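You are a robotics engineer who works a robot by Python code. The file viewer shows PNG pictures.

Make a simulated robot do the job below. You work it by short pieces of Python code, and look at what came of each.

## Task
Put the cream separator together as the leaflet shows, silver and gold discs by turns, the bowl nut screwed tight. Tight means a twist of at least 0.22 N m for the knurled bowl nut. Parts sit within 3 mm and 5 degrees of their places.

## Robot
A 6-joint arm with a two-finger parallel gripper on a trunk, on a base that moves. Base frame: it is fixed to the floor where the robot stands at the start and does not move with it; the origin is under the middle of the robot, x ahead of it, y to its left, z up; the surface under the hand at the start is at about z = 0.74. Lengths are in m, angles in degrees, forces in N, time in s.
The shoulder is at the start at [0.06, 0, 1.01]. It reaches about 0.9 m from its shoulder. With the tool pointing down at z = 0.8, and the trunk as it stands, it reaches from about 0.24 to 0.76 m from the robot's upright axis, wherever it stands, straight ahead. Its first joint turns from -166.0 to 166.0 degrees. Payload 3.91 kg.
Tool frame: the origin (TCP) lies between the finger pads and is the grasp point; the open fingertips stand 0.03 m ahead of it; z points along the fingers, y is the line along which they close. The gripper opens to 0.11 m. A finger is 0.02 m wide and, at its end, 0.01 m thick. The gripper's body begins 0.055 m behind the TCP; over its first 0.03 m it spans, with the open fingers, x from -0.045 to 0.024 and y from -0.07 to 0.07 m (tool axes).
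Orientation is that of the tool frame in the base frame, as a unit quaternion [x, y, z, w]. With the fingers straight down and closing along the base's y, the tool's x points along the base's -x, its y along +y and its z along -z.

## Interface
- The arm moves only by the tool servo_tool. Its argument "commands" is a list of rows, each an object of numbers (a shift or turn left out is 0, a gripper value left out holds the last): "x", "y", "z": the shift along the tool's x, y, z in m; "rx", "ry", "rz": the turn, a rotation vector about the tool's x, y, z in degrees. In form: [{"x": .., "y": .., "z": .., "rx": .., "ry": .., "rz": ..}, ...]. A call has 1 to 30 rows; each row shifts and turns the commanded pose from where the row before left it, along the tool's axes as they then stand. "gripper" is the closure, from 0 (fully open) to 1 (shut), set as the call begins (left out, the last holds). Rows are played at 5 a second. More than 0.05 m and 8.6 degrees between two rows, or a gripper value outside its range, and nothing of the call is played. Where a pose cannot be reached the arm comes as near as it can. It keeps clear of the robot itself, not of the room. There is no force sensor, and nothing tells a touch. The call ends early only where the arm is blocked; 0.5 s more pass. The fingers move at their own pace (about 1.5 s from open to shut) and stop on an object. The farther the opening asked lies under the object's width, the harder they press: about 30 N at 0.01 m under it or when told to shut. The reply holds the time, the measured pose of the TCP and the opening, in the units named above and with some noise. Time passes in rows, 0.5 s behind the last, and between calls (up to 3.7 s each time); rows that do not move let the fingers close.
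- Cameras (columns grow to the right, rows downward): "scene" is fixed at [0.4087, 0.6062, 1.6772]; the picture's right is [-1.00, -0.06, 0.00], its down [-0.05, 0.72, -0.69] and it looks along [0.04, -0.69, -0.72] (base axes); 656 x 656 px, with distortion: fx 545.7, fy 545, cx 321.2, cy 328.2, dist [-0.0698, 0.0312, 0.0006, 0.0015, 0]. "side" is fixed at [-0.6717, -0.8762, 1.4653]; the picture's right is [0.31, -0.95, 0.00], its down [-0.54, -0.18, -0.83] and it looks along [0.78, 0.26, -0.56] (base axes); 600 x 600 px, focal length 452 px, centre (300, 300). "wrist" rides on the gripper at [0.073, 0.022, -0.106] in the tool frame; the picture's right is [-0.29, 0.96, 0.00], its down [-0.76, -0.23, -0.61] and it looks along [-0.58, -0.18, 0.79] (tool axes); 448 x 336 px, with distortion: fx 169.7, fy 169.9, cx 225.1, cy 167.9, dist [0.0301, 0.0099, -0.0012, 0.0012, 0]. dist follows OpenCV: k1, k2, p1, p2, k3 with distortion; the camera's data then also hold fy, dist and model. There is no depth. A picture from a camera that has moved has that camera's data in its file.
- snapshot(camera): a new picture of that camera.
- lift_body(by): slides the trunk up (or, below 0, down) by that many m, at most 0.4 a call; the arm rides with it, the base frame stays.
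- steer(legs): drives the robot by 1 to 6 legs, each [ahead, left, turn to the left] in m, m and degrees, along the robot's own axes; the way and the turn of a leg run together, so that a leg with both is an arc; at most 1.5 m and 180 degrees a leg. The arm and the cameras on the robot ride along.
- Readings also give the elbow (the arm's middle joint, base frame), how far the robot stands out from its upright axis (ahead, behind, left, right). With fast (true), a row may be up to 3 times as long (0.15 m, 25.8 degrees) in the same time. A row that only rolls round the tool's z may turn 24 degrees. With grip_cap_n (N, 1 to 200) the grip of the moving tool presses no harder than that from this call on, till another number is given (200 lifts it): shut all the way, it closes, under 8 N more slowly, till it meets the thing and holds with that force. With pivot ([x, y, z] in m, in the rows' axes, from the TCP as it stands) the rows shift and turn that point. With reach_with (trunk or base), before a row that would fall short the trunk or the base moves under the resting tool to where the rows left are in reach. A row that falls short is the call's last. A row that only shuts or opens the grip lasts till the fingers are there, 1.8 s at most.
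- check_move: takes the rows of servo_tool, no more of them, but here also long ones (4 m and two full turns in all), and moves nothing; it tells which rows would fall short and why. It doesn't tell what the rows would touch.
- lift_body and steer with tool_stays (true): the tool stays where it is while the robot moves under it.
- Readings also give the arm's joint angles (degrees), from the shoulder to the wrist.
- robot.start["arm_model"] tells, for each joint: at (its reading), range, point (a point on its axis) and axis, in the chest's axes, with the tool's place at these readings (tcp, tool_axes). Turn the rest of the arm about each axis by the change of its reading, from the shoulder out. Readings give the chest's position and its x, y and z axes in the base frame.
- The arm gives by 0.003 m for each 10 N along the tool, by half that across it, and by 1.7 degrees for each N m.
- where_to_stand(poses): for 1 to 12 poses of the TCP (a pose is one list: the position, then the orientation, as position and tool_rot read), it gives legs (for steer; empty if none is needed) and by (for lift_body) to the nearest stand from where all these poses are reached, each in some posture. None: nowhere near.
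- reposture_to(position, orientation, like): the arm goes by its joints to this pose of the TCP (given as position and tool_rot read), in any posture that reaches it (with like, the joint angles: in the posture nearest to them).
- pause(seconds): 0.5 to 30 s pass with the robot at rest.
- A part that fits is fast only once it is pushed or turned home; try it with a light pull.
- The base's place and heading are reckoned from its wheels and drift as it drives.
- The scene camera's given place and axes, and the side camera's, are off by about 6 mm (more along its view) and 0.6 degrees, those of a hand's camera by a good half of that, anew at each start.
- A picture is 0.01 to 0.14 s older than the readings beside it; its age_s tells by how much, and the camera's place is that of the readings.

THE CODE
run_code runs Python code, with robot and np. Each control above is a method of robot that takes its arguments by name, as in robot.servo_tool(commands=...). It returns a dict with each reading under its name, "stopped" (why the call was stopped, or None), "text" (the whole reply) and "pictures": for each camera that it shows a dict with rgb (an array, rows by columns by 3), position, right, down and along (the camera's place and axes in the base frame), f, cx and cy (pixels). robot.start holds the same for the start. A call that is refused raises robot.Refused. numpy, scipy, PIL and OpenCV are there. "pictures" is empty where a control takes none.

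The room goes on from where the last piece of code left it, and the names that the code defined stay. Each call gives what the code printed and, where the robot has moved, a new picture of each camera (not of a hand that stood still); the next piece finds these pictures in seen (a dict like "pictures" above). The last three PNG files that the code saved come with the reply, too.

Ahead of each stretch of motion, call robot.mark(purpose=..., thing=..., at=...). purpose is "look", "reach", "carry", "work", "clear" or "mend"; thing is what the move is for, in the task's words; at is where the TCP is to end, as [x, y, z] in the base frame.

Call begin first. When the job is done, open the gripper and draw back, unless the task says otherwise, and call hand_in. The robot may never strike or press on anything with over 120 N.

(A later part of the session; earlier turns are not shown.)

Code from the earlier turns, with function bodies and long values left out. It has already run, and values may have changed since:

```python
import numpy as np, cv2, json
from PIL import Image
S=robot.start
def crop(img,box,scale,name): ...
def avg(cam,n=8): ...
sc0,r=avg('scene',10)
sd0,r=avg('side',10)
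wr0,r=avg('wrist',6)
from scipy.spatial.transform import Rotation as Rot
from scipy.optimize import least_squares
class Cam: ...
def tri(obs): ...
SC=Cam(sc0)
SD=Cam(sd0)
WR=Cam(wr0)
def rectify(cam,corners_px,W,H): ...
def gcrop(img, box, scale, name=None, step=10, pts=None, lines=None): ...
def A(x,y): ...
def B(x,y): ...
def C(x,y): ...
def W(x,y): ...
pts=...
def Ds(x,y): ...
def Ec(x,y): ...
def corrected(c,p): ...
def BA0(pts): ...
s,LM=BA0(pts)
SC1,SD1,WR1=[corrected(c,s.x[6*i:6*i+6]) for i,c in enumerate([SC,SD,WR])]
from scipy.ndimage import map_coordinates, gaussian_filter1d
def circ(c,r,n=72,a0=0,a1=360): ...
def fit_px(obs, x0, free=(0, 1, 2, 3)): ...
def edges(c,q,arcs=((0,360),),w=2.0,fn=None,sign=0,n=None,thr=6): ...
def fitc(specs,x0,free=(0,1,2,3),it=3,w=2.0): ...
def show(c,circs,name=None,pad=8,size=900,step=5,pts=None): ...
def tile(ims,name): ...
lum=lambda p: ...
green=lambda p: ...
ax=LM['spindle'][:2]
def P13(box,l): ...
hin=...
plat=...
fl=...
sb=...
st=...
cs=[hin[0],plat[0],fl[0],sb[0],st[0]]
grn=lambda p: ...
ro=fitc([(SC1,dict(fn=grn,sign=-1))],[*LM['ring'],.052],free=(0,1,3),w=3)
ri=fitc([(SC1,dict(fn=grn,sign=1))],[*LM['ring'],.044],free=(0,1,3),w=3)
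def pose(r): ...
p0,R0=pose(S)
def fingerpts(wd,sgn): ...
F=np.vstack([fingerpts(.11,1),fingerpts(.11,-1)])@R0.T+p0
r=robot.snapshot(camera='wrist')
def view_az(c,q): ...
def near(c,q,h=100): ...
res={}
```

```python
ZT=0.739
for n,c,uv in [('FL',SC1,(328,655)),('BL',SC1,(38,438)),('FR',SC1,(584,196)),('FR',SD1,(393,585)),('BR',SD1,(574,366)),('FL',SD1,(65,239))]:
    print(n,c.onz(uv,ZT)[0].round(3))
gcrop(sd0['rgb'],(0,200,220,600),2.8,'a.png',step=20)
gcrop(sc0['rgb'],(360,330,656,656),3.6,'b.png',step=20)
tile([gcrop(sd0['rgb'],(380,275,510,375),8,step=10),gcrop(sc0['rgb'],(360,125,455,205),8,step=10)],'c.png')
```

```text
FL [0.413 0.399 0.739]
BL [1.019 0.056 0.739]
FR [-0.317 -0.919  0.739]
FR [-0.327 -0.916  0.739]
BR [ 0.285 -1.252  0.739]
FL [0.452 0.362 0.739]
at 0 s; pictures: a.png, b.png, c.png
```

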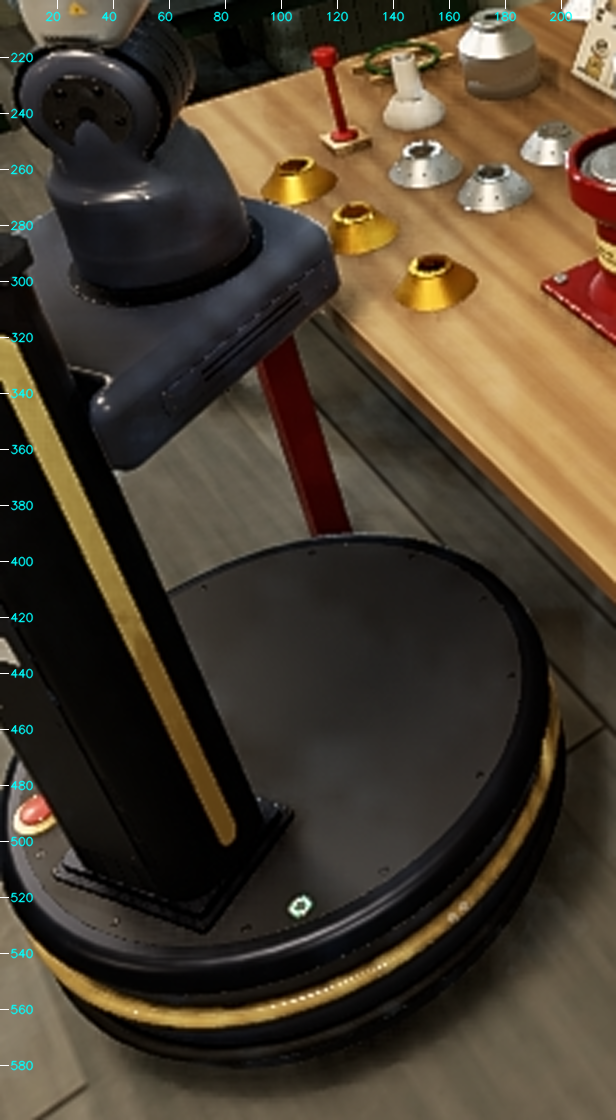

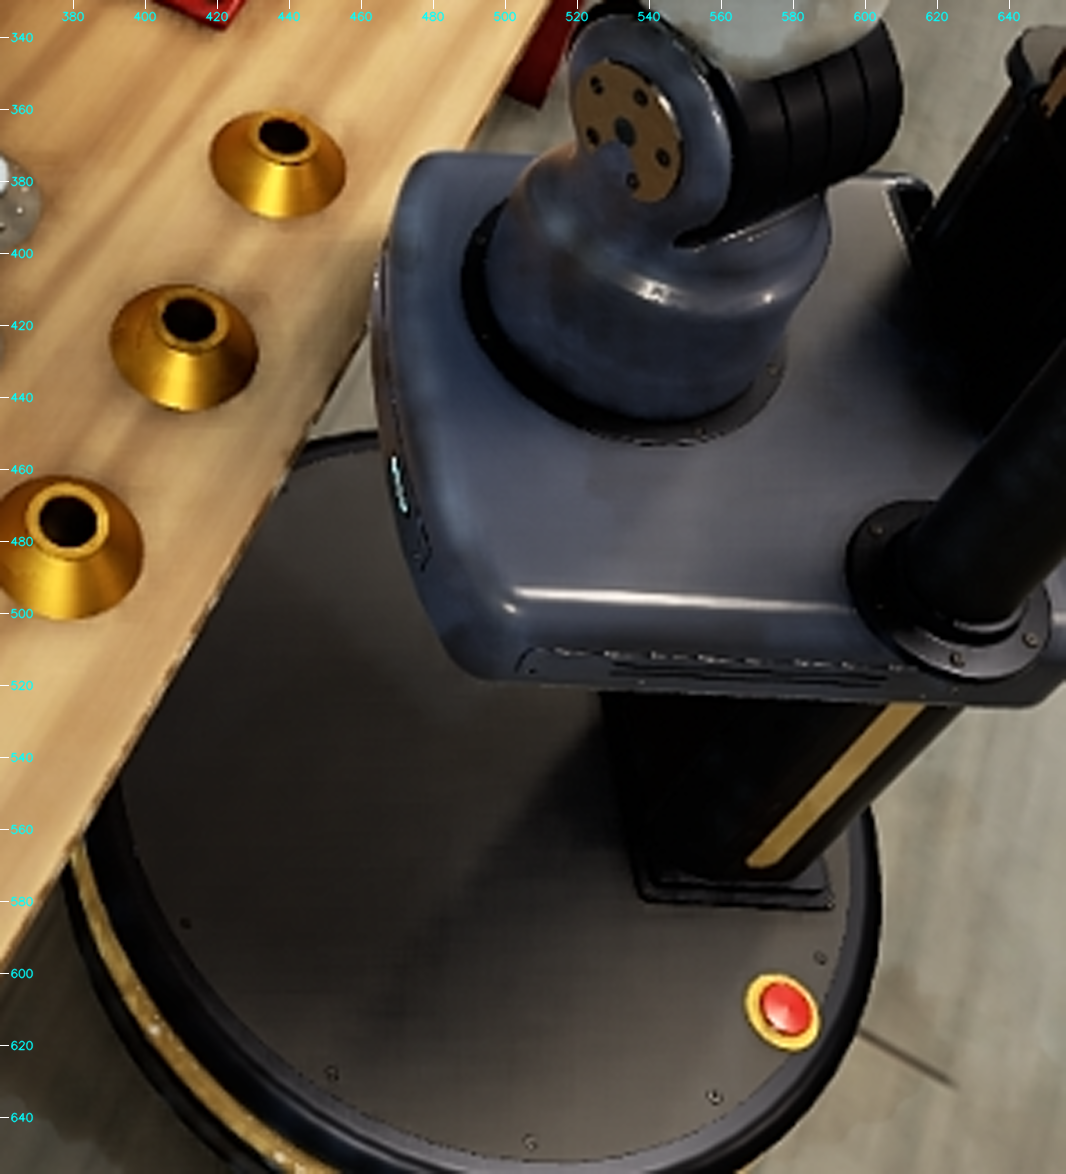

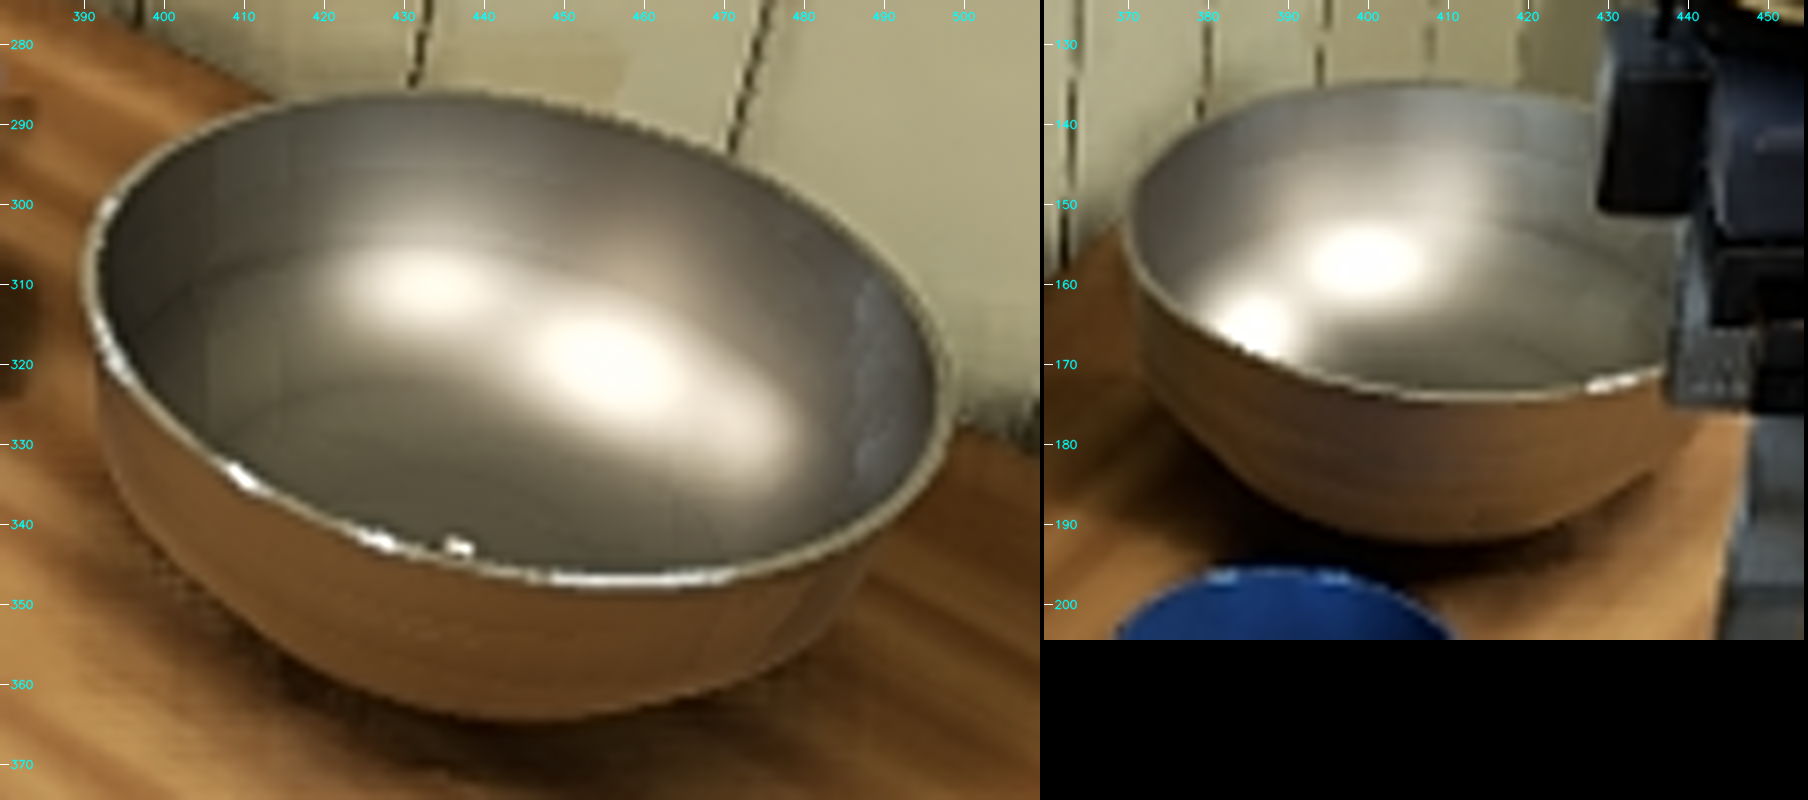

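```python
from scipy.spatial.transform import Slerp
AM=S['arm_model']
JP=np.array(AM['point']);JA=np.array(AM['axis']);J0=np.array(AM['at']);JR=np.array(AM['range'])
def fk(q,chest=(0.0005,-0.0007,1.0093),CA=np.eye(3),allp=False):
    R=np.eye(3);t=np.zeros(3);P=[]
    for i in range(7):
        P.append(R@JP[i]+t)
        if i==2: continue
        Ri=Rot.from_rotvec(JA[i]/np.linalg.norm(JA[i])*np.radians(q[i]-J0[i])).as_matrix()
        t=R@(JP[i]-Ri@JP[i])+t; R=R@Ri
    p=CA@(R@np.array(AM['tcp'])+t)+chest; RR=CA@R@np.array(AM['tool_axes']).T
    return (p,RR,np.array(P)@CA.T+chest) if allp else (p,RR)
def ik(p,R,q0,chest=(0.0005,-0.0007,1.0093),CA=np.eye(3)):
    idx=[0,1,3,4,5,6]
    def f(x):
        q=np.zeros(7);q[idx]=x;a,b=fk(q,chest,CA); return np.r_[(a-p)*1000,np.degrees(Rot.from_matrix(b@R.T).as_rotvec())*3]
    s=least_squares(f,np.clip(np.array(q0)[idx],JR[idx,0]+.01,JR[idx,1]-.01),bounds=(JR[idx,0],JR[idx,1]))
    q=np.zeros(7);q[idx]=s.x; return q.round(1),round(np.linalg.norm(s.fun),2)
RD=np.diag([-1.,1,-1])
def RT(yaw,ty=0,tx=0): return Rot.from_euler('z',yaw,degrees=True).as_matrix()@RD@Rot.from_euler('y',ty,degrees=True).as_matrix()@Rot.from_euler('x',tx,degrees=True).as_matrix()
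def yaw_of(R): return np.degrees(np.arctan2(-R[0,1],R[1,1]))
CMD=[p0.copy(),RD.copy()]
LAST=S
def plan(wps,v=0.22,wmax=38,blend=0.04,start=None,acc=0.55,vend=None):
    # wps: list of (pos,R or None); smooth path with rounded corners, eased speed; returns poses at 5 Hz
    p,R=start or CMD
    P=[np.array(p)];Rs=[R]
    for w in wps:
        P.append(np.array(w[0],float)); Rs.append(Rs[-1] if w[1] is None else w[1])
    P=np.array(P); RR=Rot.from_matrix(np.array(Rs))
    seg=np.linalg.norm(np.diff(P,axis=0),axis=1); ang=np.degrees((RR[:-1].inv()*RR[1:]).magnitude())
    Lg=np.maximum(np.maximum(seg,ang/wmax*v),1e-6); cum=np.r_[0,np.cumsum(Lg)]
    s=np.linspace(0,cum[-1],800)
    Q=np.stack([np.interp(s,cum,P[:,k]) for k in range(3)],1)
    for i in range(1,len(P)-1):
        b=min(blend,Lg[i-1]/2,Lg[i]/2); m=abs(s-cum[i])<b
        if m.any():
            a=np.array([np.interp(cum[i]-b,cum,P[:,k]) for k in range(3)]); c=np.array([np.interp(cum[i]+b,cum,P[:,k]) for k in range(3)])
            t=((s[m]-cum[i]+b)/(2*b))[:,None]; Q[m]=(1-t)**2*a+2*t*(1-t)*P[i]+t*t*c
    vv=np.minimum(v,np.minimum(np.sqrt(2*acc*s)+0.01,np.sqrt(2*acc*(cum[-1]-s))+0.01))
    if vend is not None:
        vv=np.minimum(vv,np.sqrt(vend[0]**2+2*acc*np.maximum(cum[-1]-s-vend[1],0)))
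    T=np.r_[0,np.cumsum(np.diff(s)/vv[1:])]
    n=max(1,int(np.ceil(T[-1]/0.2))); si=np.interp(np.linspace(0,T[-1],n+1)[1:],T,s); si=np.clip(si,0,cum[-1])
    sl=Slerp(cum,RR)
    return [(np.array([np.interp(x,s,Q[:,k]) for k in range(3)]),sl(x).as_matrix()) for x in si]
def torows(poses,start=None):
    p,R=start or CMD; rows=[]
    for q,Q in poses:
        d=R.T@(q-p); w=np.degrees(Rot.from_matrix(R.T@Q).as_rotvec())
        rows.append(dict(x=float(d[0]),y=float(d[1]),z=float(d[2]),rx=float(w[0]),ry=float(w[1]),rz=float(w[2]))); p,R=q,Q
    return rows
def report(r):
    p,R=pose(r)
    print('t',r['t'],'pos',p.round(4),'err mm',((p-CMD[0])*1000).round(1),'rot err',np.degrees(Rot.from_matrix(R@CMD[1].T).as_rotvec()).round(2),'w',r['gripper_width'],'J',r['joint angles'],'chest',r['chest position'],'STOP '+str(r['stopped']) if r['stopped'] else '')
def play(poses,grip=None,cap=None,quiet=False):
    global LAST
    for i in range(0,len(poses),30):
        ch=poses[i:i+30]; kw={}
        rows=torows(ch)
        if grip is not None: rows[0]['gripper']=float(grip)
        if cap is not None: kw['grip_cap_n']=cap
        r=robot.servo_tool(commands=rows,**kw); LAST=r
        CMD[0],CMD[1]=ch[-1][0].copy(),ch[-1][1].copy()
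        if r['stopped']: print(r['text']); break
    if not quiet: report(r)
    return r
def go(wps,grip=None,cap=None,**kw): return play(plan(wps,**kw),grip,cap)
def clos(w): return float(np.clip(1-w/0.11,0,1))
YT=-29.2
ringc=np.array([0.6504,0.1686,0.7523])
ps=plan([([0.55,0.06,1.0],RT(-24)),([ringc[0],ringc[1],0.90],RT(YT)),([ringc[0],ringc[1],0.835],None)])
print(len(ps)); print(robot.check_move(commands=torows(ps))['text'])
print(ik(ps[-1][0],ps[-1][1],J0))
print(ik(np.array([0.27,-0.383,0.935]),RT(YT,25),J0), RT(YT,25)[:,2])
for k in ['g1','g2','g3']:
    print(k,ik(np.r_[res[k][0][:2],0.792],RT(YT),J0))
```

```text
19
every row is in reach
(array([-16. ,  64.1,   0. ,  48.3,   0. ,  67.6,  45.2]), np.float64(0.0))
(array([ 56.1,  42.6,   0. ,  73.9, -11. ,  86.1, -24. ]), np.float64(0.0)) [-0.36891281  0.2061784  -0.90630779]
g1 (array([ 47.8,  33. ,   0. , 133.8,   0. ,  13.2, -18.6]), np.float64(0.0))
g2 (array([  7.6,  32.8,   0. , 135.2,   0. ,  12.1,  21.6]), np.float64(0.0))
g3 (array([-19.8,  36.8,   0. , 120.6,   0. ,  22.6,  48.9]), np.float64(0.0))
at 0 s; pictures: scene, wrist, side
```

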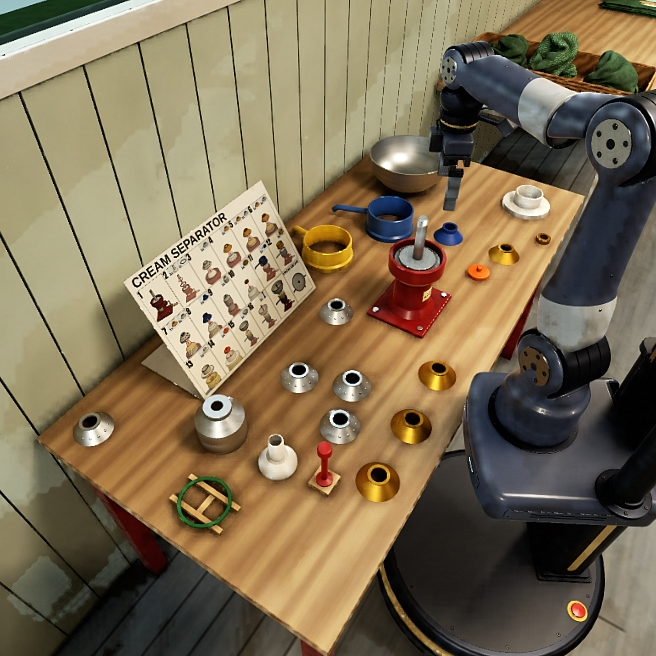

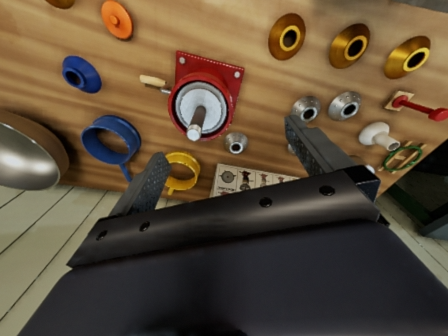

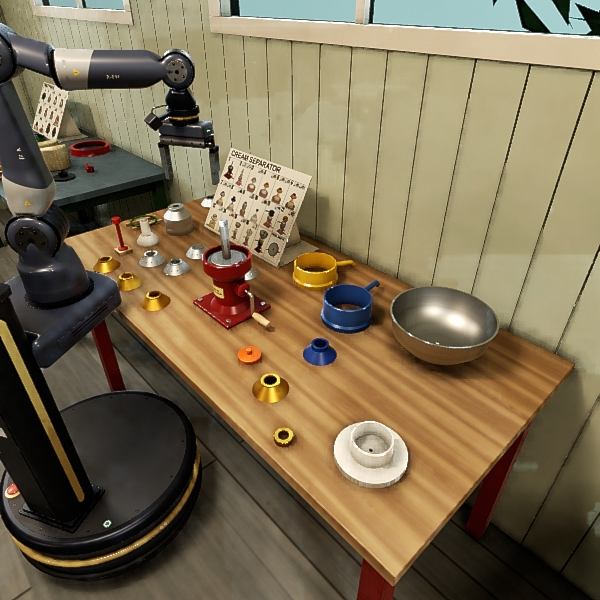

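```python
robot.mark(purpose='reach',thing='green sealing ring',at=[0.6504,0.1686,0.777])
r=play(ps)
print(r['text']); print(r['pictures'].keys())
SHOTS={'start':dict(r=S,wrist=wr0,scene=sc0,side=sd0)}
def shot(name,n=3,cams=('wrist','scene','side')):
    d=dict(r=LAST)
    for c in cams: d[c]=avg(c,n)[0]
    SHOTS[name]=d; return d
d=shot('ring_h')
print(d['wrist']['position'],d['wrist']['along'])
p,R=pose(LAST); print((d['wrist']['position']-p)@R)
```

```text
t 5.0 pos [0.6482 0.1691 0.8369] err mm [-2.2  0.5  1.9] rot err [-0.14 -0.08  0.13] w 0.1099 J [-16.0, 63.3, 0.0, 49.4, -0.1, 67.2, 45.1] chest [0.0003, 0.0007, 1.0089] 
t: 5.0
position: [0.6482, 0.1691, 0.8369]
tool_rot: [0.251, 0.968, -0.001, 0.001]
gripper_width: 0.1099
joint angles: [-16.0, 63.3, 0.0, 49.4, -0.1, 67.2, 45.1]
elbow: [0.36, 0.0862, 1.1996]
joints allow a turn about the tool's z of: [120.0, -210.0]
trunk travel left (down, up): [-0.45, 0.14]
robot x, y, heading: [-0.0043, -0.0005, 0.0]
stands out: [0.696, 0.296, 0.296, 0.296]
chest position: [0.0003, 0.0007, 1.0089]
chest axes: [[1.0, 0.0, -0.0012], [0.0, 1.0, -0.0009], [0.0012, 0.0009, 1.0]]
dict_keys([])
[0.5939 0.2241 0.9425] [ 0.4247 -0.437  -0.7928]
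[ 0.07392637  0.02153282 -0.10581153]
at 5 s; pictures: scene, wrist, side
```

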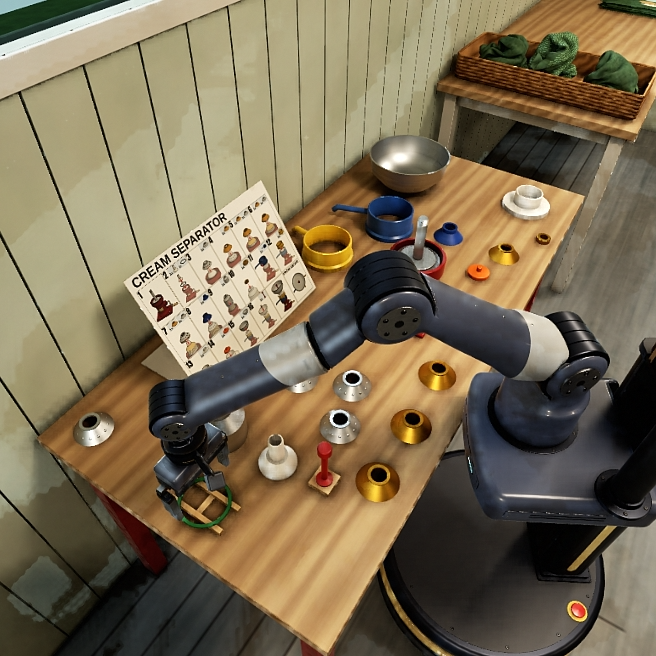

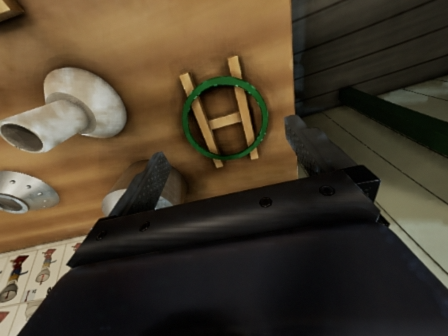

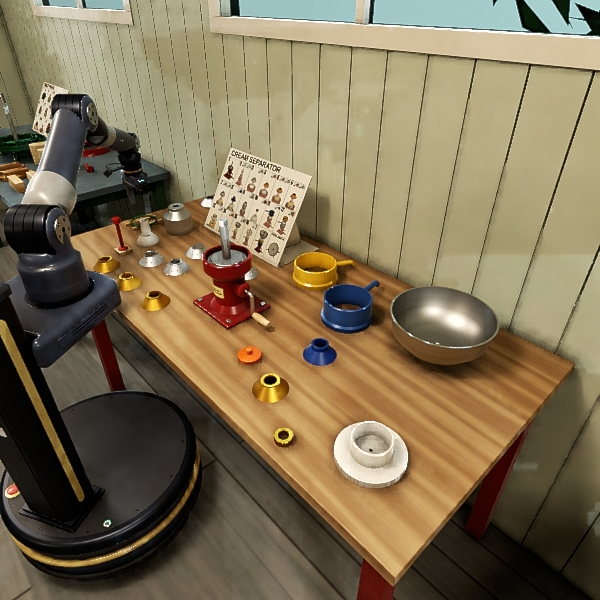

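```python
CT=(WR.pos-p0)@R0; CR=WR.R@R0     # nominal camera place and axes in the tool frame (from the start reading)
def tcp_from(pic):
    c=Cam(pic); R=c.R.T@CR; return c.pos-R@CT,R
print(tcp_from(d['wrist'])[0].round(4),tcp_from(seen['wrist'])[0].round(4), d['wrist']['age_s'])
print('fk',fk(LAST['joint angles'],np.array(LAST['chest position']),np.array(LAST['chest axes']).T)[0].round(4))
HE=s.x[12:18].copy()
def WC(pic): return corrected(Cam(pic),HE)
w=WC(d['wrist'])
ro=fitc([(w,dict(fn=grn,sign=-1))],[*ringc,.049],free=(0,1,3),w=4);print(ro[:2])
ri=fitc([(w,dict(fn=grn,sign=1))],[*ringc,.043],free=(0,1,3),w=4);print(ri[:2])
ro2=fitc([(w,dict(fn=grn,sign=-1)),(SC1,dict(fn=grn,sign=-1))],ro[0]);print(ro2[:2])
gcrop(w.rgb,(0,45,290,225),5,'a.png',step=10,lines=[w.proj(circ(ro[0][:3],ro[0][3])),w.proj(circ(LM['dist'],.0135))])
```

```text
[0.6466 0.1693 0.8369] [0.6466 0.1693 0.8369] 0.107
fk [0.647  0.1685 0.8362]
(array([0.65071241, 0.16689563, 0.7523    , 0.05047016]), np.float64(0.20472013304833273))
(array([0.65064648, 0.16706885, 0.7523    , 0.04334702]), np.float64(0.2699837343812179))
(array([0.65077992, 0.16713491, 0.75164378, 0.05039707]), np.float64(0.44972153213127963))
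at 5 s; pictures: a.png
```

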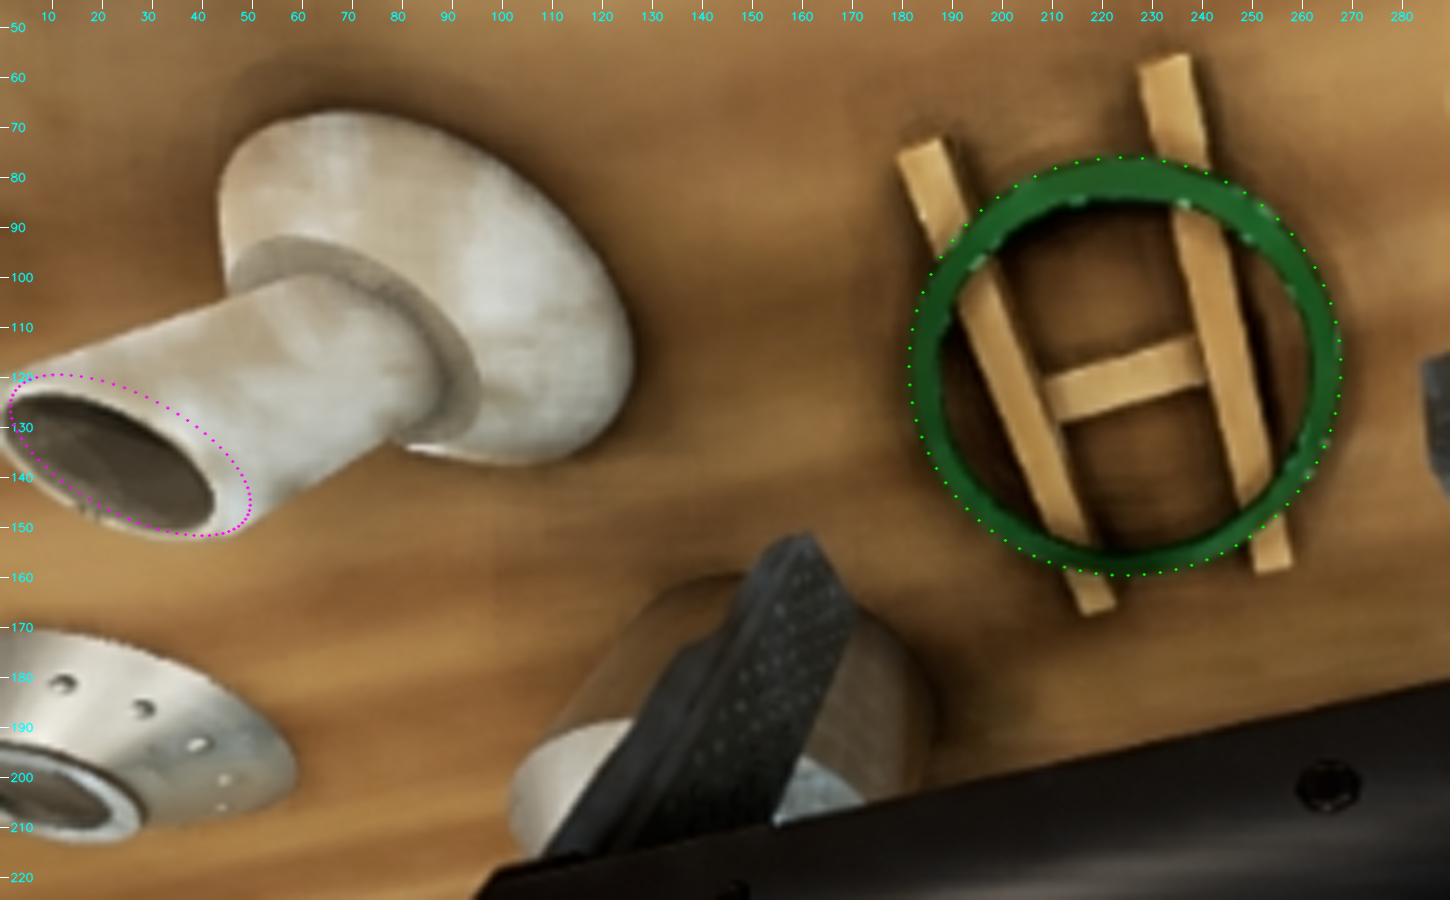

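```python
def now():
    pic=robot.snapshot(camera='wrist')['pictures']['wrist']; return tcp_from(pic)
def state(tag=''):
    p,R=now(); print(tag,'cam-tcp',p.round(4),'err',((p-CMD[0])*1000).round(1),'rot',np.degrees(Rot.from_matrix(R@CMD[1].T).as_rotvec()).round(2)); return p,R
p,R=now(); err=p-CMD[0]
tgt=np.array([0.6507,0.1672,0.7772])
r=go([(tgt-err+[0,0,0.03],None),(tgt-err,None)],v=0.08)
state()
d=shot('ring_g'); w=WC(d['wrist'])
ro=fitc([(w,dict(fn=grn,sign=-1))],[0.6507,0.1672,.7523,.05],free=(0,1,3),w=4);print(ro[:2])
gcrop(w.rgb,(120,80,330,230),5,'a.png',step=10,lines=[w.proj(circ(ro[0][:3],ro[0][3]))])
```

```text
t 6.5 pos [0.6539 0.1672 0.7753] err mm [-0.6  0.7 -0. ] rot err [-0.14 -0.08  0.13] w 0.1099 J [-15.7, 69.9, 0.0, 47.5, -0.1, 62.5, 44.8] chest [0.0004, 0.0007, 1.0089] 
 cam-tcp [0.655  0.1674 0.7769] err [0.5 0.9 1.6] rot [-0.05 -0.01  0.09]
(array([0.652831  , 0.16552756, 0.7523    , 0.0514211 ]), np.float64(0.23700064214237532))
at 6 s; pictures: scene, wrist, side, a.png
```

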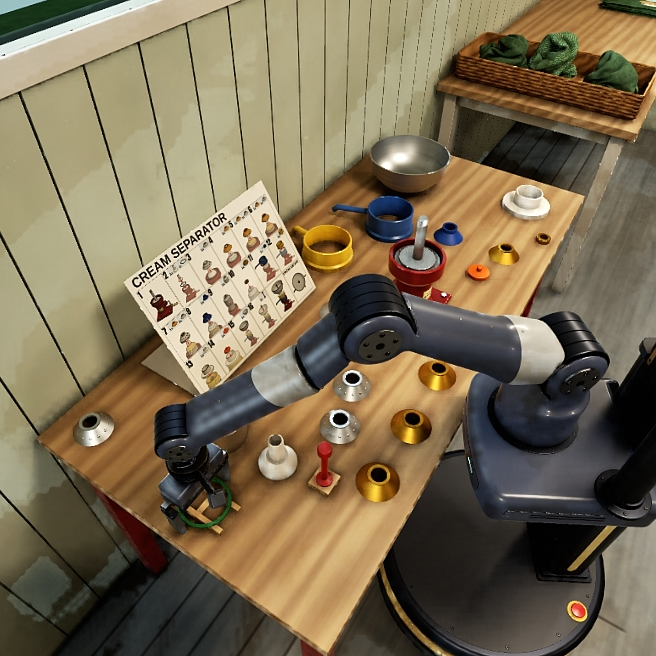

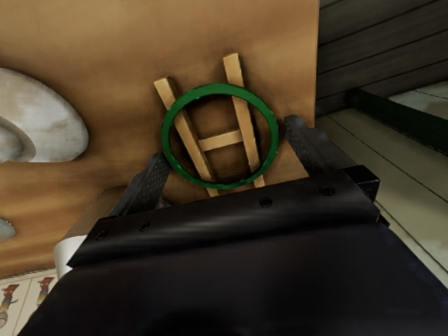

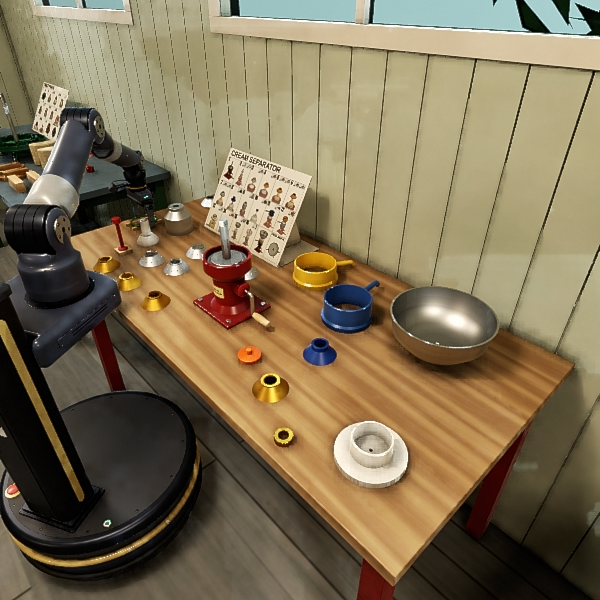

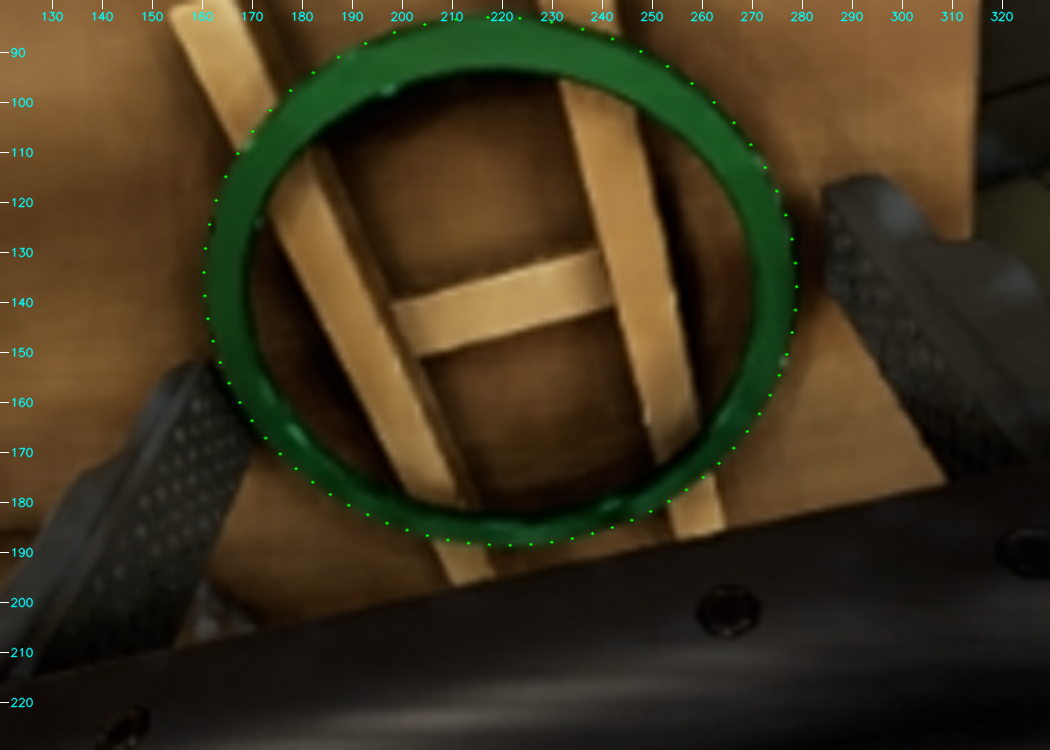

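```python
def toolcam(rgb,he=None):
    c=Cam(dict(position=CT,right=CR[0],down=CR[1],along=CR[2],f=169.7,fy=169.9,cx=225.1,cy=167.9,dist=wr0['dist'],rgb=rgb))
    return corrected(c,HE if he is None else he)
def seg(a,b,n=14): return np.linspace(a,b,n)
def fedges(wd):
    E=[]
    for sg in(-1,1):
        y=sg*wd/2
        E+=[seg([.01,y,.03],[.01,y,-.02],20),seg([-.01,y,.03],[-.01,y,-.02],20),seg([.01,y,.03],[-.01,y,.03],8),seg([.01,y,.03],[.01,y+sg*.01,.03],5)]
    return E
ims=[]
for rgb in (wr0['rgb'],SHOTS['ring_g']['wrist']['rgb']):
    tc=toolcam(rgb); g=(255*(rgb/255.)**0.6).astype(np.uint8)
    Ls=[np.vstack([tc.proj(e) for e in fedges(.11)])]
    ims+=[gcrop(g,(140,145,180,195),11,step=5,lines=Ls),gcrop(g,(277,108,317,158),11,step=5,lines=Ls)]
tile(ims,'a.png')
```

```text
at 6 s; pictures: a.png
```

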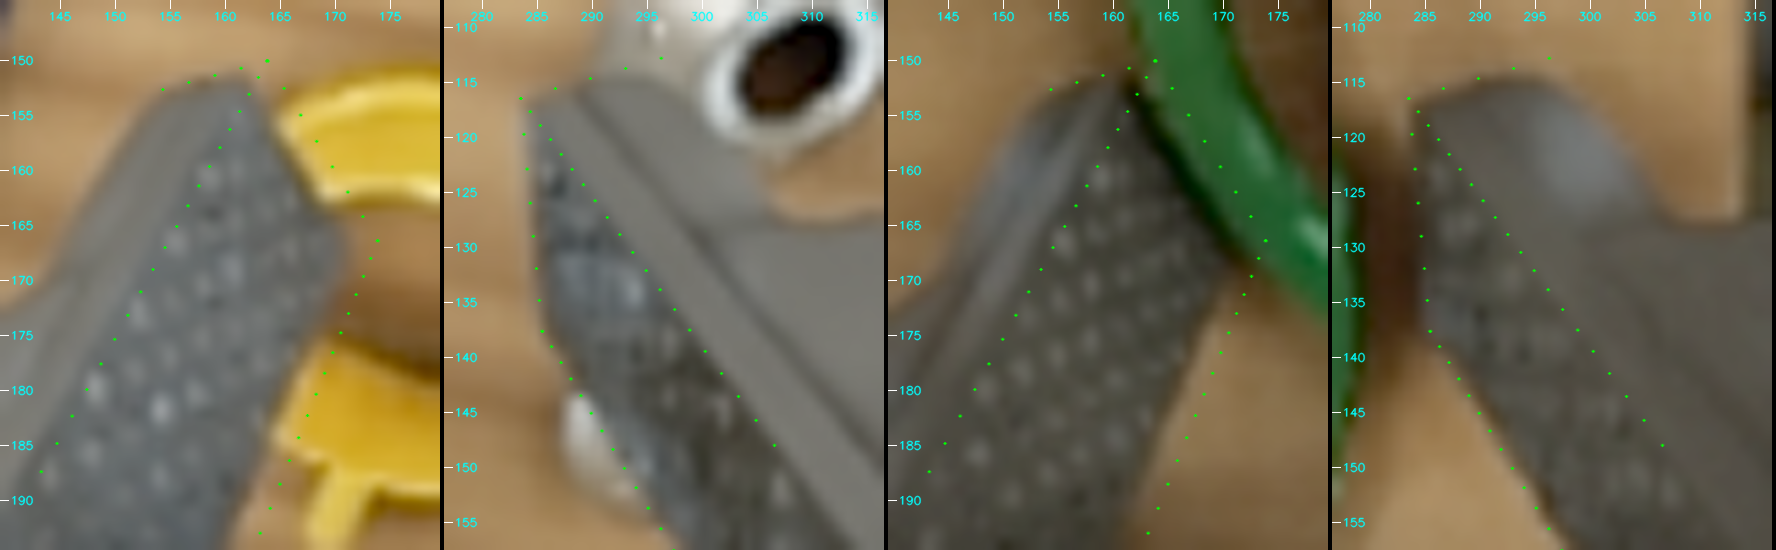

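```python
def cres(c,uv,q):
    P=c.onz(uv,q[2]); d=P[:,:2]-q[:2]; n=np.linalg.norm(d,axis=1)
    Q=np.c_[q[:2]+d/n[:,None]*q[3],np.full(len(n),q[2])]
    T=np.c_[-d[:,1],d[:,0],0*n]/n[:,None]
    a=c.proj(Q); t=c.proj(Q+T*1e-4)-a; t/=np.linalg.norm(t,axis=1,keepdims=True)
    e=uv-a; return e[:,0]*t[:,1]-e[:,1]*t[:,0]
VIEW={'scene':(0,SC,0),'side':(1,SD,0),'start':(2,WR,0.0002)}   # name: (camera index, nominal Cam, pose sigma)
def addview(n,sig=0.0004): VIEW[n]=(2,Cam(SHOTS[n]['wrist']),sig)
addview('ring_h',0.0015); addview('ring_g',0.0008)
nm={SC:'scene',SD:'side',WR:'start'}
PO={k:[(nm[c],np.array(uv)) for c,uv in v] for k,v in pts.items() if k not in('ring','bsp')}
PX={k:LM[k].copy() for k in PO}
CO={};CX={}
FO=[(np.array([.01,-.055,.03]),(161.7,151.0)),(np.array([-.01,-.055,.03]),(171.3,167.3)),(np.array([.01,.055,.03]),(283.9,116.7)),(np.array([-.01,.055,.03]),(285.3,137.5))]
CC=s.x[:18].copy(); VD={}
def vcam(n,cc=None,vd=None):
    cc=CC if cc is None else cc; vd=VD if vd is None else vd
    i,c,_=VIEW[n]; o=corrected(c,cc[6*i:6*i+6])
    if n in vd: o.pos=o.pos+vd[n]
    return o
def addcirc(key,view,q,**kw):
    c=vcam(view); qq,r,obs=fitc([(c,kw)],q,free=(0,1,3),w=kw.pop('w',3))
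    CO.setdefault(key,[]); CO[key]=[o for o in CO[key] if o[0]!=view]+[(view,obs[0][1])]; CX.setdefault(key,np.array(qq)); print(key,view,qq.round(4),round(r,2),len(obs[0][1]))
    return qq
def BA(verbose=True):
    global CC,VD,HE,SC1,SD1
    pn=list(PO);cn=list(CO);vn=[v for v in VIEW if VIEW[v][0]==2]
    x0=np.r_[CC,np.ravel([VD.get(v,np.zeros(3)) for v in vn]),np.ravel([PX[k] for k in pn]),np.ravel([CX[k] for k in cn])]
    a=18+3*len(vn);b=a+3*len(pn); sg=np.r_[[np.radians(.4)]*3,.004,.004,.007]
    def f(p):
        vd=dict(zip(vn,p[18:a].reshape(-1,3))); cs={v:vcam(v,p[:18],vd) for v in VIEW}; r=[]
        for k,x in zip(pn,p[a:b].reshape(-1,3)):
            for v,uv in PO[k]: r.append((cs[v].proj(x)[0]-uv)/0.5)
        for k,q in zip(cn,p[b:].reshape(-1,4)):
            for v,uv in CO[k]: r.append(cres(cs[v],uv,q)/(0.25*np.sqrt(max(len(uv),4)/4)))
        tc=toolcam(None,p[12:18])
        for X,uv in FO: r.append((tc.proj(X)[0]-uv)/0.4)
        r+=[p[:6]/sg,p[6:12]/sg,p[12:18]/(sg*.55)]+[vd[v]/VIEW[v][2] for v in vn]
        return np.concatenate(r)
    s_=least_squares(f,x0,loss='soft_l1',x_scale=0.001,max_nfev=15); p=s_.x
    CC=p[:18].copy();VD=dict(zip(vn,p[18:a].reshape(-1,3)));HE=CC[12:18].copy()
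    PX.update(zip(pn,p[a:b].reshape(-1,3)));CX.update(zip(cn,p[b:].reshape(-1,4)))
    SC1=vcam('scene');SD1=vcam('side')
    if verbose:
        for i in range(3): print(np.degrees(CC[6*i:6*i+3]).round(2),(CC[6*i+3:6*i+6]*1000).round(1))
        print('cost',s_.cost,len(s_.fun),{v:(VD[v]*1000).round(1).tolist() for v in vn})
        tc=toolcam(None); print('fingers',[(tc.proj(X)[0]-uv).round(1).tolist() for X,uv in FO])
for v in('scene','ring_h','ring_g'):
    addcirc('ring_o',v,[.6507,.1675,.753,.05],fn=grn,sign=-1,w=4); addcirc('ring_i',v,[.6507,.1675,.753,.043],fn=grn,sign=1,w=4)
for k in ['g1','g2','g3','s1','s3']:
    for v in('scene','start'): addcirc(k+'_h',v,res[k][0],sign=1,w=2)
    PO.pop(k) if k=='s1' else None
# rack corners and distributor mouth
def Rh(x,y): return np.array([(x+.5)/5-.5,45+(y+.5)/5-.5])
def Rg(x,y): return np.array([120+(x+.5)/5-.5,80+(y+.5)/5-.5])
PO['dist'].append(('ring_h',Rh(106,461)))
PO['rk1']=[('scene',Ec(567,855)),('ring_h',Rh(897,152))];PO['rk2']=[('scene',Ec(420,1040)),('ring_h',Rh(1188,54))];PO['rk3']=[('scene',Ec(65,790)),('ring_h',Rh(1292,568))]
for k in('rk1','rk2','rk3'): PX[k]=tri([(vcam(v),uv) for v,uv in PO[k]])[0]
BA()
for k in('ring_o','ring_i','g1_h','g2_h','g3_h','s1_h','s3_h'): print(k,CX[k].round(4))
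for k in('spindle','dist','rk1','rk2','rk3','hood'): print(k,PX[k].round(4))
```

```text
ring_o scene [0.6503 0.1689 0.753  0.0498] 0.16 72
ring_i scene [0.6502 0.169  0.753  0.0424] 0.14 72
ring_o ring_h [0.6505 0.1671 0.753  0.0503] 0.2 72
ring_i ring_h [0.6504 0.1673 0.753  0.0432] 0.27 72
ring_o ring_g [0.6526 0.1658 0.753  0.0512] 0.24 72
ring_i ring_g [0.6522 0.1664 0.753  0.0438] 0.5 70
g1_h scene [ 0.2075 -0.1641  0.7645  0.0145] 0.27 72
g1_h start [ 0.2092 -0.1643  0.7645  0.0148] 0.1 72
g2_h scene [ 0.2702 -0.0284  0.765   0.0149] 0.12 72
g2_h start [ 0.2719 -0.0288  0.765   0.0148] 0.13 72
g3_h scene [0.3378 0.0995 0.7644 0.0149] 0.14 72
g3_h start [0.3398 0.0993 0.7644 0.0145] 0.13 72
s1_h scene [ 0.4367 -0.3444  0.7653  0.0146] 0.14 72
s1_h start [ 0.4382 -0.3453  0.7653  0.0138] 0.1 72
s3_h scene [ 0.414  -0.019   0.7643  0.0148] 0.16 72
s3_h start [ 0.4157 -0.0192  0.7643  0.014 ] 0.19 72
[-0.04  0.14 -0.09] [-0.9 -1.2 11.9]
[-0.2  -0.29 -0.04] [1.1 1.7 1.3]
[-0.05 -0.07 -0.11] [ 2.3 -1.4  1.2]
cost 43.90304978786256 1311 {'start': [0.0, 0.0, 0.0], 'ring_h': [0.8, -0.2, 0.5], 'ring_g': [-0.4, 0.1, -0.4]}
fingers [[-0.2, -0.2], [0.6, 0.1], [-0.4, -0.3], [0.2, 0.5]]
ring_o [0.652  0.1678 0.7538 0.0495]
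ring_i [0.6517 0.1683 0.7542 0.0423]
g1_h [ 0.2103 -0.1632  0.7633  0.0146]
g2_h [ 0.2729 -0.028   0.7642  0.0148]
g3_h [0.3405 0.0995 0.7642 0.0147]
s1_h [ 0.4382 -0.3434  0.7647  0.0142]
s3_h [ 0.4161 -0.0188  0.7641  0.0144]
spindle [ 0.2605 -0.376   0.9997]
dist [0.5299 0.0726 0.8194]
rk1 [0.5851 0.1723 0.7502]
rk2 [0.6147 0.2232 0.7498]
rk3 [0.718  0.1644 0.7517]
hood [0.6469 0.0147 0.834 ]
at 6 s; pictures: none, as the robot has not moved
```

```python
def hold(n): return [(CMD[0].copy(),CMD[1].copy())]*n
def go(wps,grip=None,cap=None,settle=0,**kw):
    ps=plan(wps,**kw); return play(ps+[ps[-1]]*settle,grip,cap)
def squeeze(cap,w=0.0):
    global LAST
    r=robot.servo_tool(commands=[dict(gripper=clos(w))],grip_cap_n=cap); LAST=r; report(r); return r
r=go([([0.6503,0.1682,0.7777],None)],v=0.03,grip=1.0,cap=12,settle=3)
robot.mark(purpose='carry',thing='green sealing ring',at=[0.27,-0.383,0.935])
if r['gripper_width']>0.09 and r['gripper_width']<0.102:
    go([(CMD[0]+[0,0,0.06],None)],v=0.12)
state(); d=shot('ring_l',cams=('wrist',))
tc=toolcam(d['wrist']['rgb'])
gcrop(tc.rgb,(120,70,330,220),4,'a.png',step=10)
```

```text
Traceback (most recent call last):
  File "code17", line 8, in <module>
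    r=go([([0.6503,0.1682,0.7777],None)],v=0.03,grip=1.0,cap=12,settle=3)
  File "code17", line 4, in go
    ps=plan(wps,**kw); return play(ps+[ps[-1]]*settle,grip,cap)
                              ~~~~^^^^^^^^^^^^^^^^^^^^^^^^^^^^^
  File "code11", line 64, in play
    r=robot.servo_tool(commands=rows,**kw); LAST=r
Refused: a row must be an object with the names that the interface gives
at 6 s; pictures: none, as the robot has not moved
```

```python
def play(poses,grip=None,cap=None,quiet=False):
    global LAST
    for i in range(0,len(poses),30):
        ch=poses[i:i+30]; kw={}
        rows=torows(ch)
        if grip is not None and i==0: kw['gripper']=float(grip)
        if cap is not None: kw['grip_cap_n']=cap
        r=robot.servo_tool(commands=rows,**kw); LAST=r
        CMD[0],CMD[1]=ch[-1][0].copy(),ch[-1][1].copy()
        if r['stopped']: print(r['text']); break
    if not quiet: report(r)
    return r
def squeeze(cap,w=0.0,n=1):
    global LAST
    r=robot.servo_tool(commands=[dict(x=0.0)]*n,gripper=clos(w),grip_cap_n=cap); LAST=r; report(r); return r
r=go([([0.6503,0.1682,0.7777],None)],v=0.03,grip=1.0,cap=12,settle=3)
robot.mark(purpose='carry',thing='green sealing ring',at=[0.27,-0.383,0.935])
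if r['gripper_width']>0.09 and r['gripper_width']<0.102:
    go([(CMD[0]+[0,0,0.06],None)],v=0.12)
state(); d=shot('ring_l',cams=('wrist',))
tc=toolcam(d['wrist']['rgb'])
gcrop(tc.rgb,(120,70,330,220),4,'a.png',step=10)
```

```text
t 7.6 pos [0.6495 0.1681 0.7787] err mm [-0.8 -0.1  1. ] rot err [-0.33  0.09  0.13] w 0.0982 J [-16.0, 69.1, 0.0, 48.7, -0.2, 62.3, 45.3] chest [0.0004, 0.0007, 1.0089] 
t 8.9 pos [0.6512 0.168  0.8381] err mm [ 0.9 -0.2  0.4] rot err [-0.33  0.09  0.13] w 0.0982 J [-15.8, 63.8, 0.0, 48.0, -0.2, 68.3, 45.0] chest [0.0004, 0.0007, 1.0089] 
 cam-tcp [0.6519 0.1679 0.8389] err [ 1.6 -0.3  1.2] rot [-0.25  0.12  0.06]
at 9 s; pictures: scene, wrist, side, a.png
```

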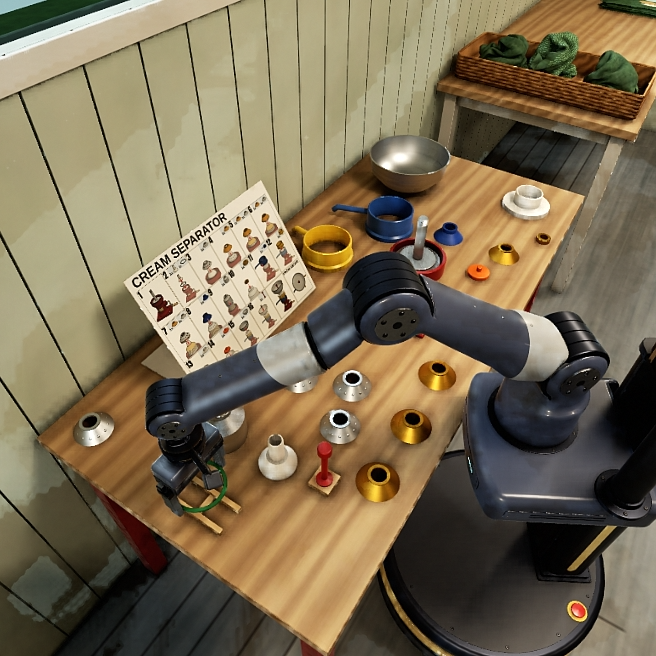

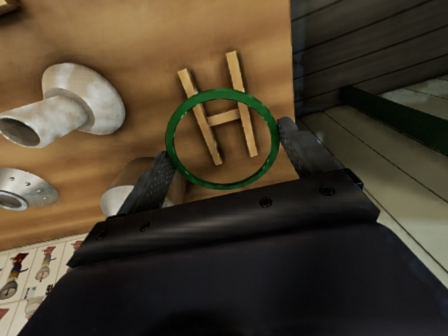

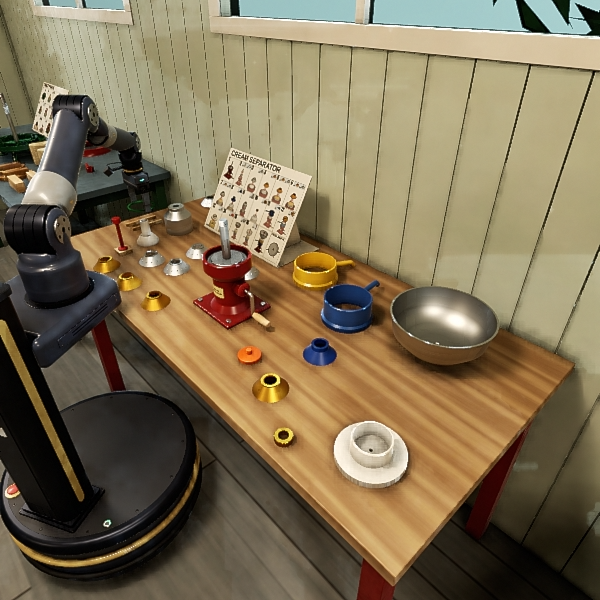

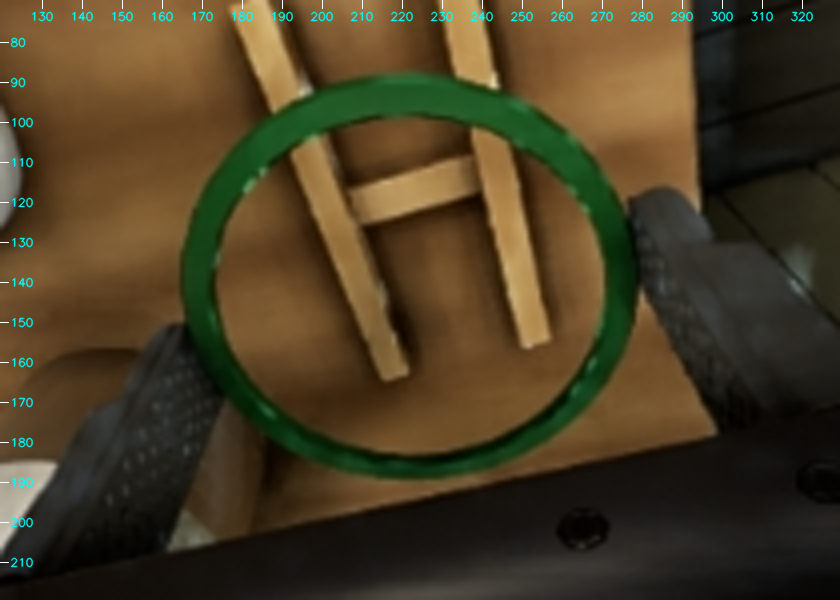

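```python
ho=fitc([(tc,dict(fn=grn,sign=-1))],[0,0,.025,.0495],free=(0,1,2),w=5); print(ho[:2])
hi=fitc([(tc,dict(fn=grn,sign=1))],[0,0,.025,.0423],free=(0,1,2),w=5); print(hi[:2])
ringT=(ho[0][:3]+hi[0][:3])/2
AX=np.array([0.2602,-0.3760])
Rr=RT(YT,25)
nv=np.array([np.cos(np.radians(YT)),np.sin(np.radians(YT)),0]); uv_=np.array([-nv[1],nv[0],0])
def ring_tcp(z,off=0.004): return np.r_[AX,z]+nv*off-Rr@ringT
print(ring_tcp(0.95),Rr@[-.046,0,0])
ps=plan([([0.62,0.13,0.97],None),(ring_tcp(1.075)+[0.07,0.08,0],RT(YT,20)),(ring_tcp(1.075),Rr),(ring_tcp(0.95),None)],vend=(0.1,0.08))
print(len(ps),[ik(*ps[i],J0) for i in (-1,-7,-10)])
r=play(ps+[ps[-1]]*2)
state(); d=shot('ring_p')
```

```text
(array([-0.00221182, -0.00047193,  0.02586792,  0.0495    ]), np.float64(0.3505189377564889))
(array([-0.00157023, -0.00015157,  0.02586614,  0.0423    ]), np.float64(0.3205042358469187))
[ 0.2718904  -0.38217641  0.97424267] [ 0.03639226 -0.02033895 -0.01944044]
25 [(array([ 55.9,  39.7,   0. ,  71.4, -10.9,  91.5, -24.8]), np.float64(0.0)), (array([ 55.2,  33.9,   0. ,  60.9, -11.2, 107.7, -27.3]), np.float64(0.0)), (array([ 42.9,  27.7,   0. ,  67.1,  -4.6, 104.1, -14. ]), np.float64(0.0))]
t 14.9 pos [ 0.2722 -0.3812  0.9758] err mm [0.3 1.  1.6] rot err [ 0.06 -0.07  0.11] w 0.0982 J [55.8, 39.6, 0.0, 71.4, -10.9, 91.6, -24.9] chest [0.0013, -0.0002, 1.0095] 
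 cam-tcp [ 0.2728 -0.3822  0.9745] err [ 1.  -0.1  0.2] rot [0.21 0.04 0.19]
at 15 s; pictures: scene, wrist, side
```

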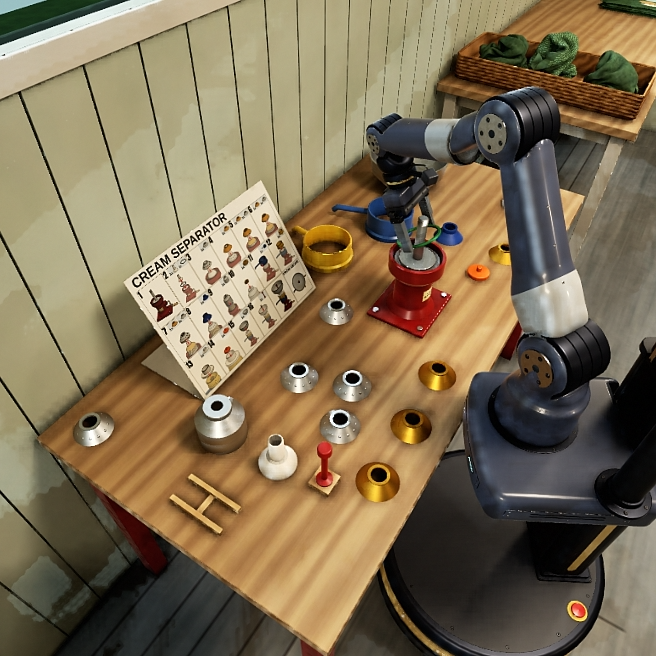

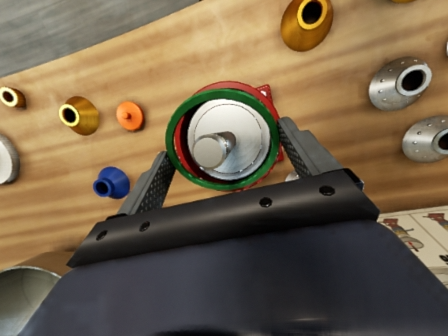

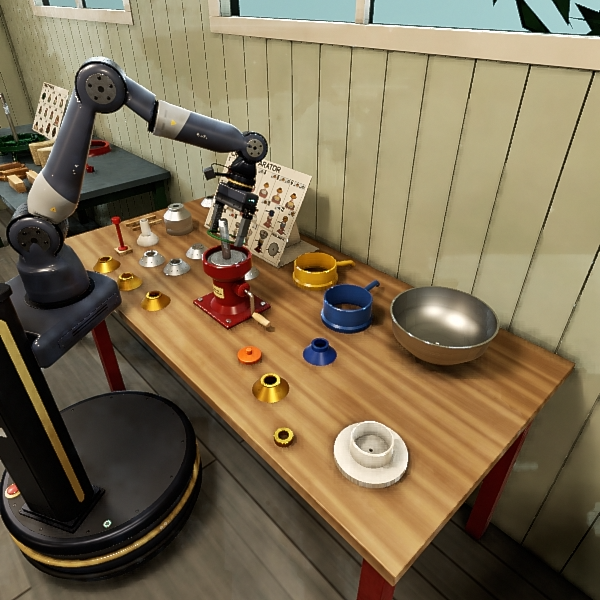

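```python
addview('ring_p',0.0004); w=vcam('ring_p')
cs=[np.r_[AX,0.9997,.0095],np.r_[AX,.894,.042],np.r_[AX,.888,.0515],np.r_[AX,.901,.056]]
gcrop(w.rgb,(160,75,290,200),8,'a.png',step=10,lines=[w.proj(circ(q[:3],q[3],36)) for q in cs])
```

```text
at 15 s; pictures: a.png
```

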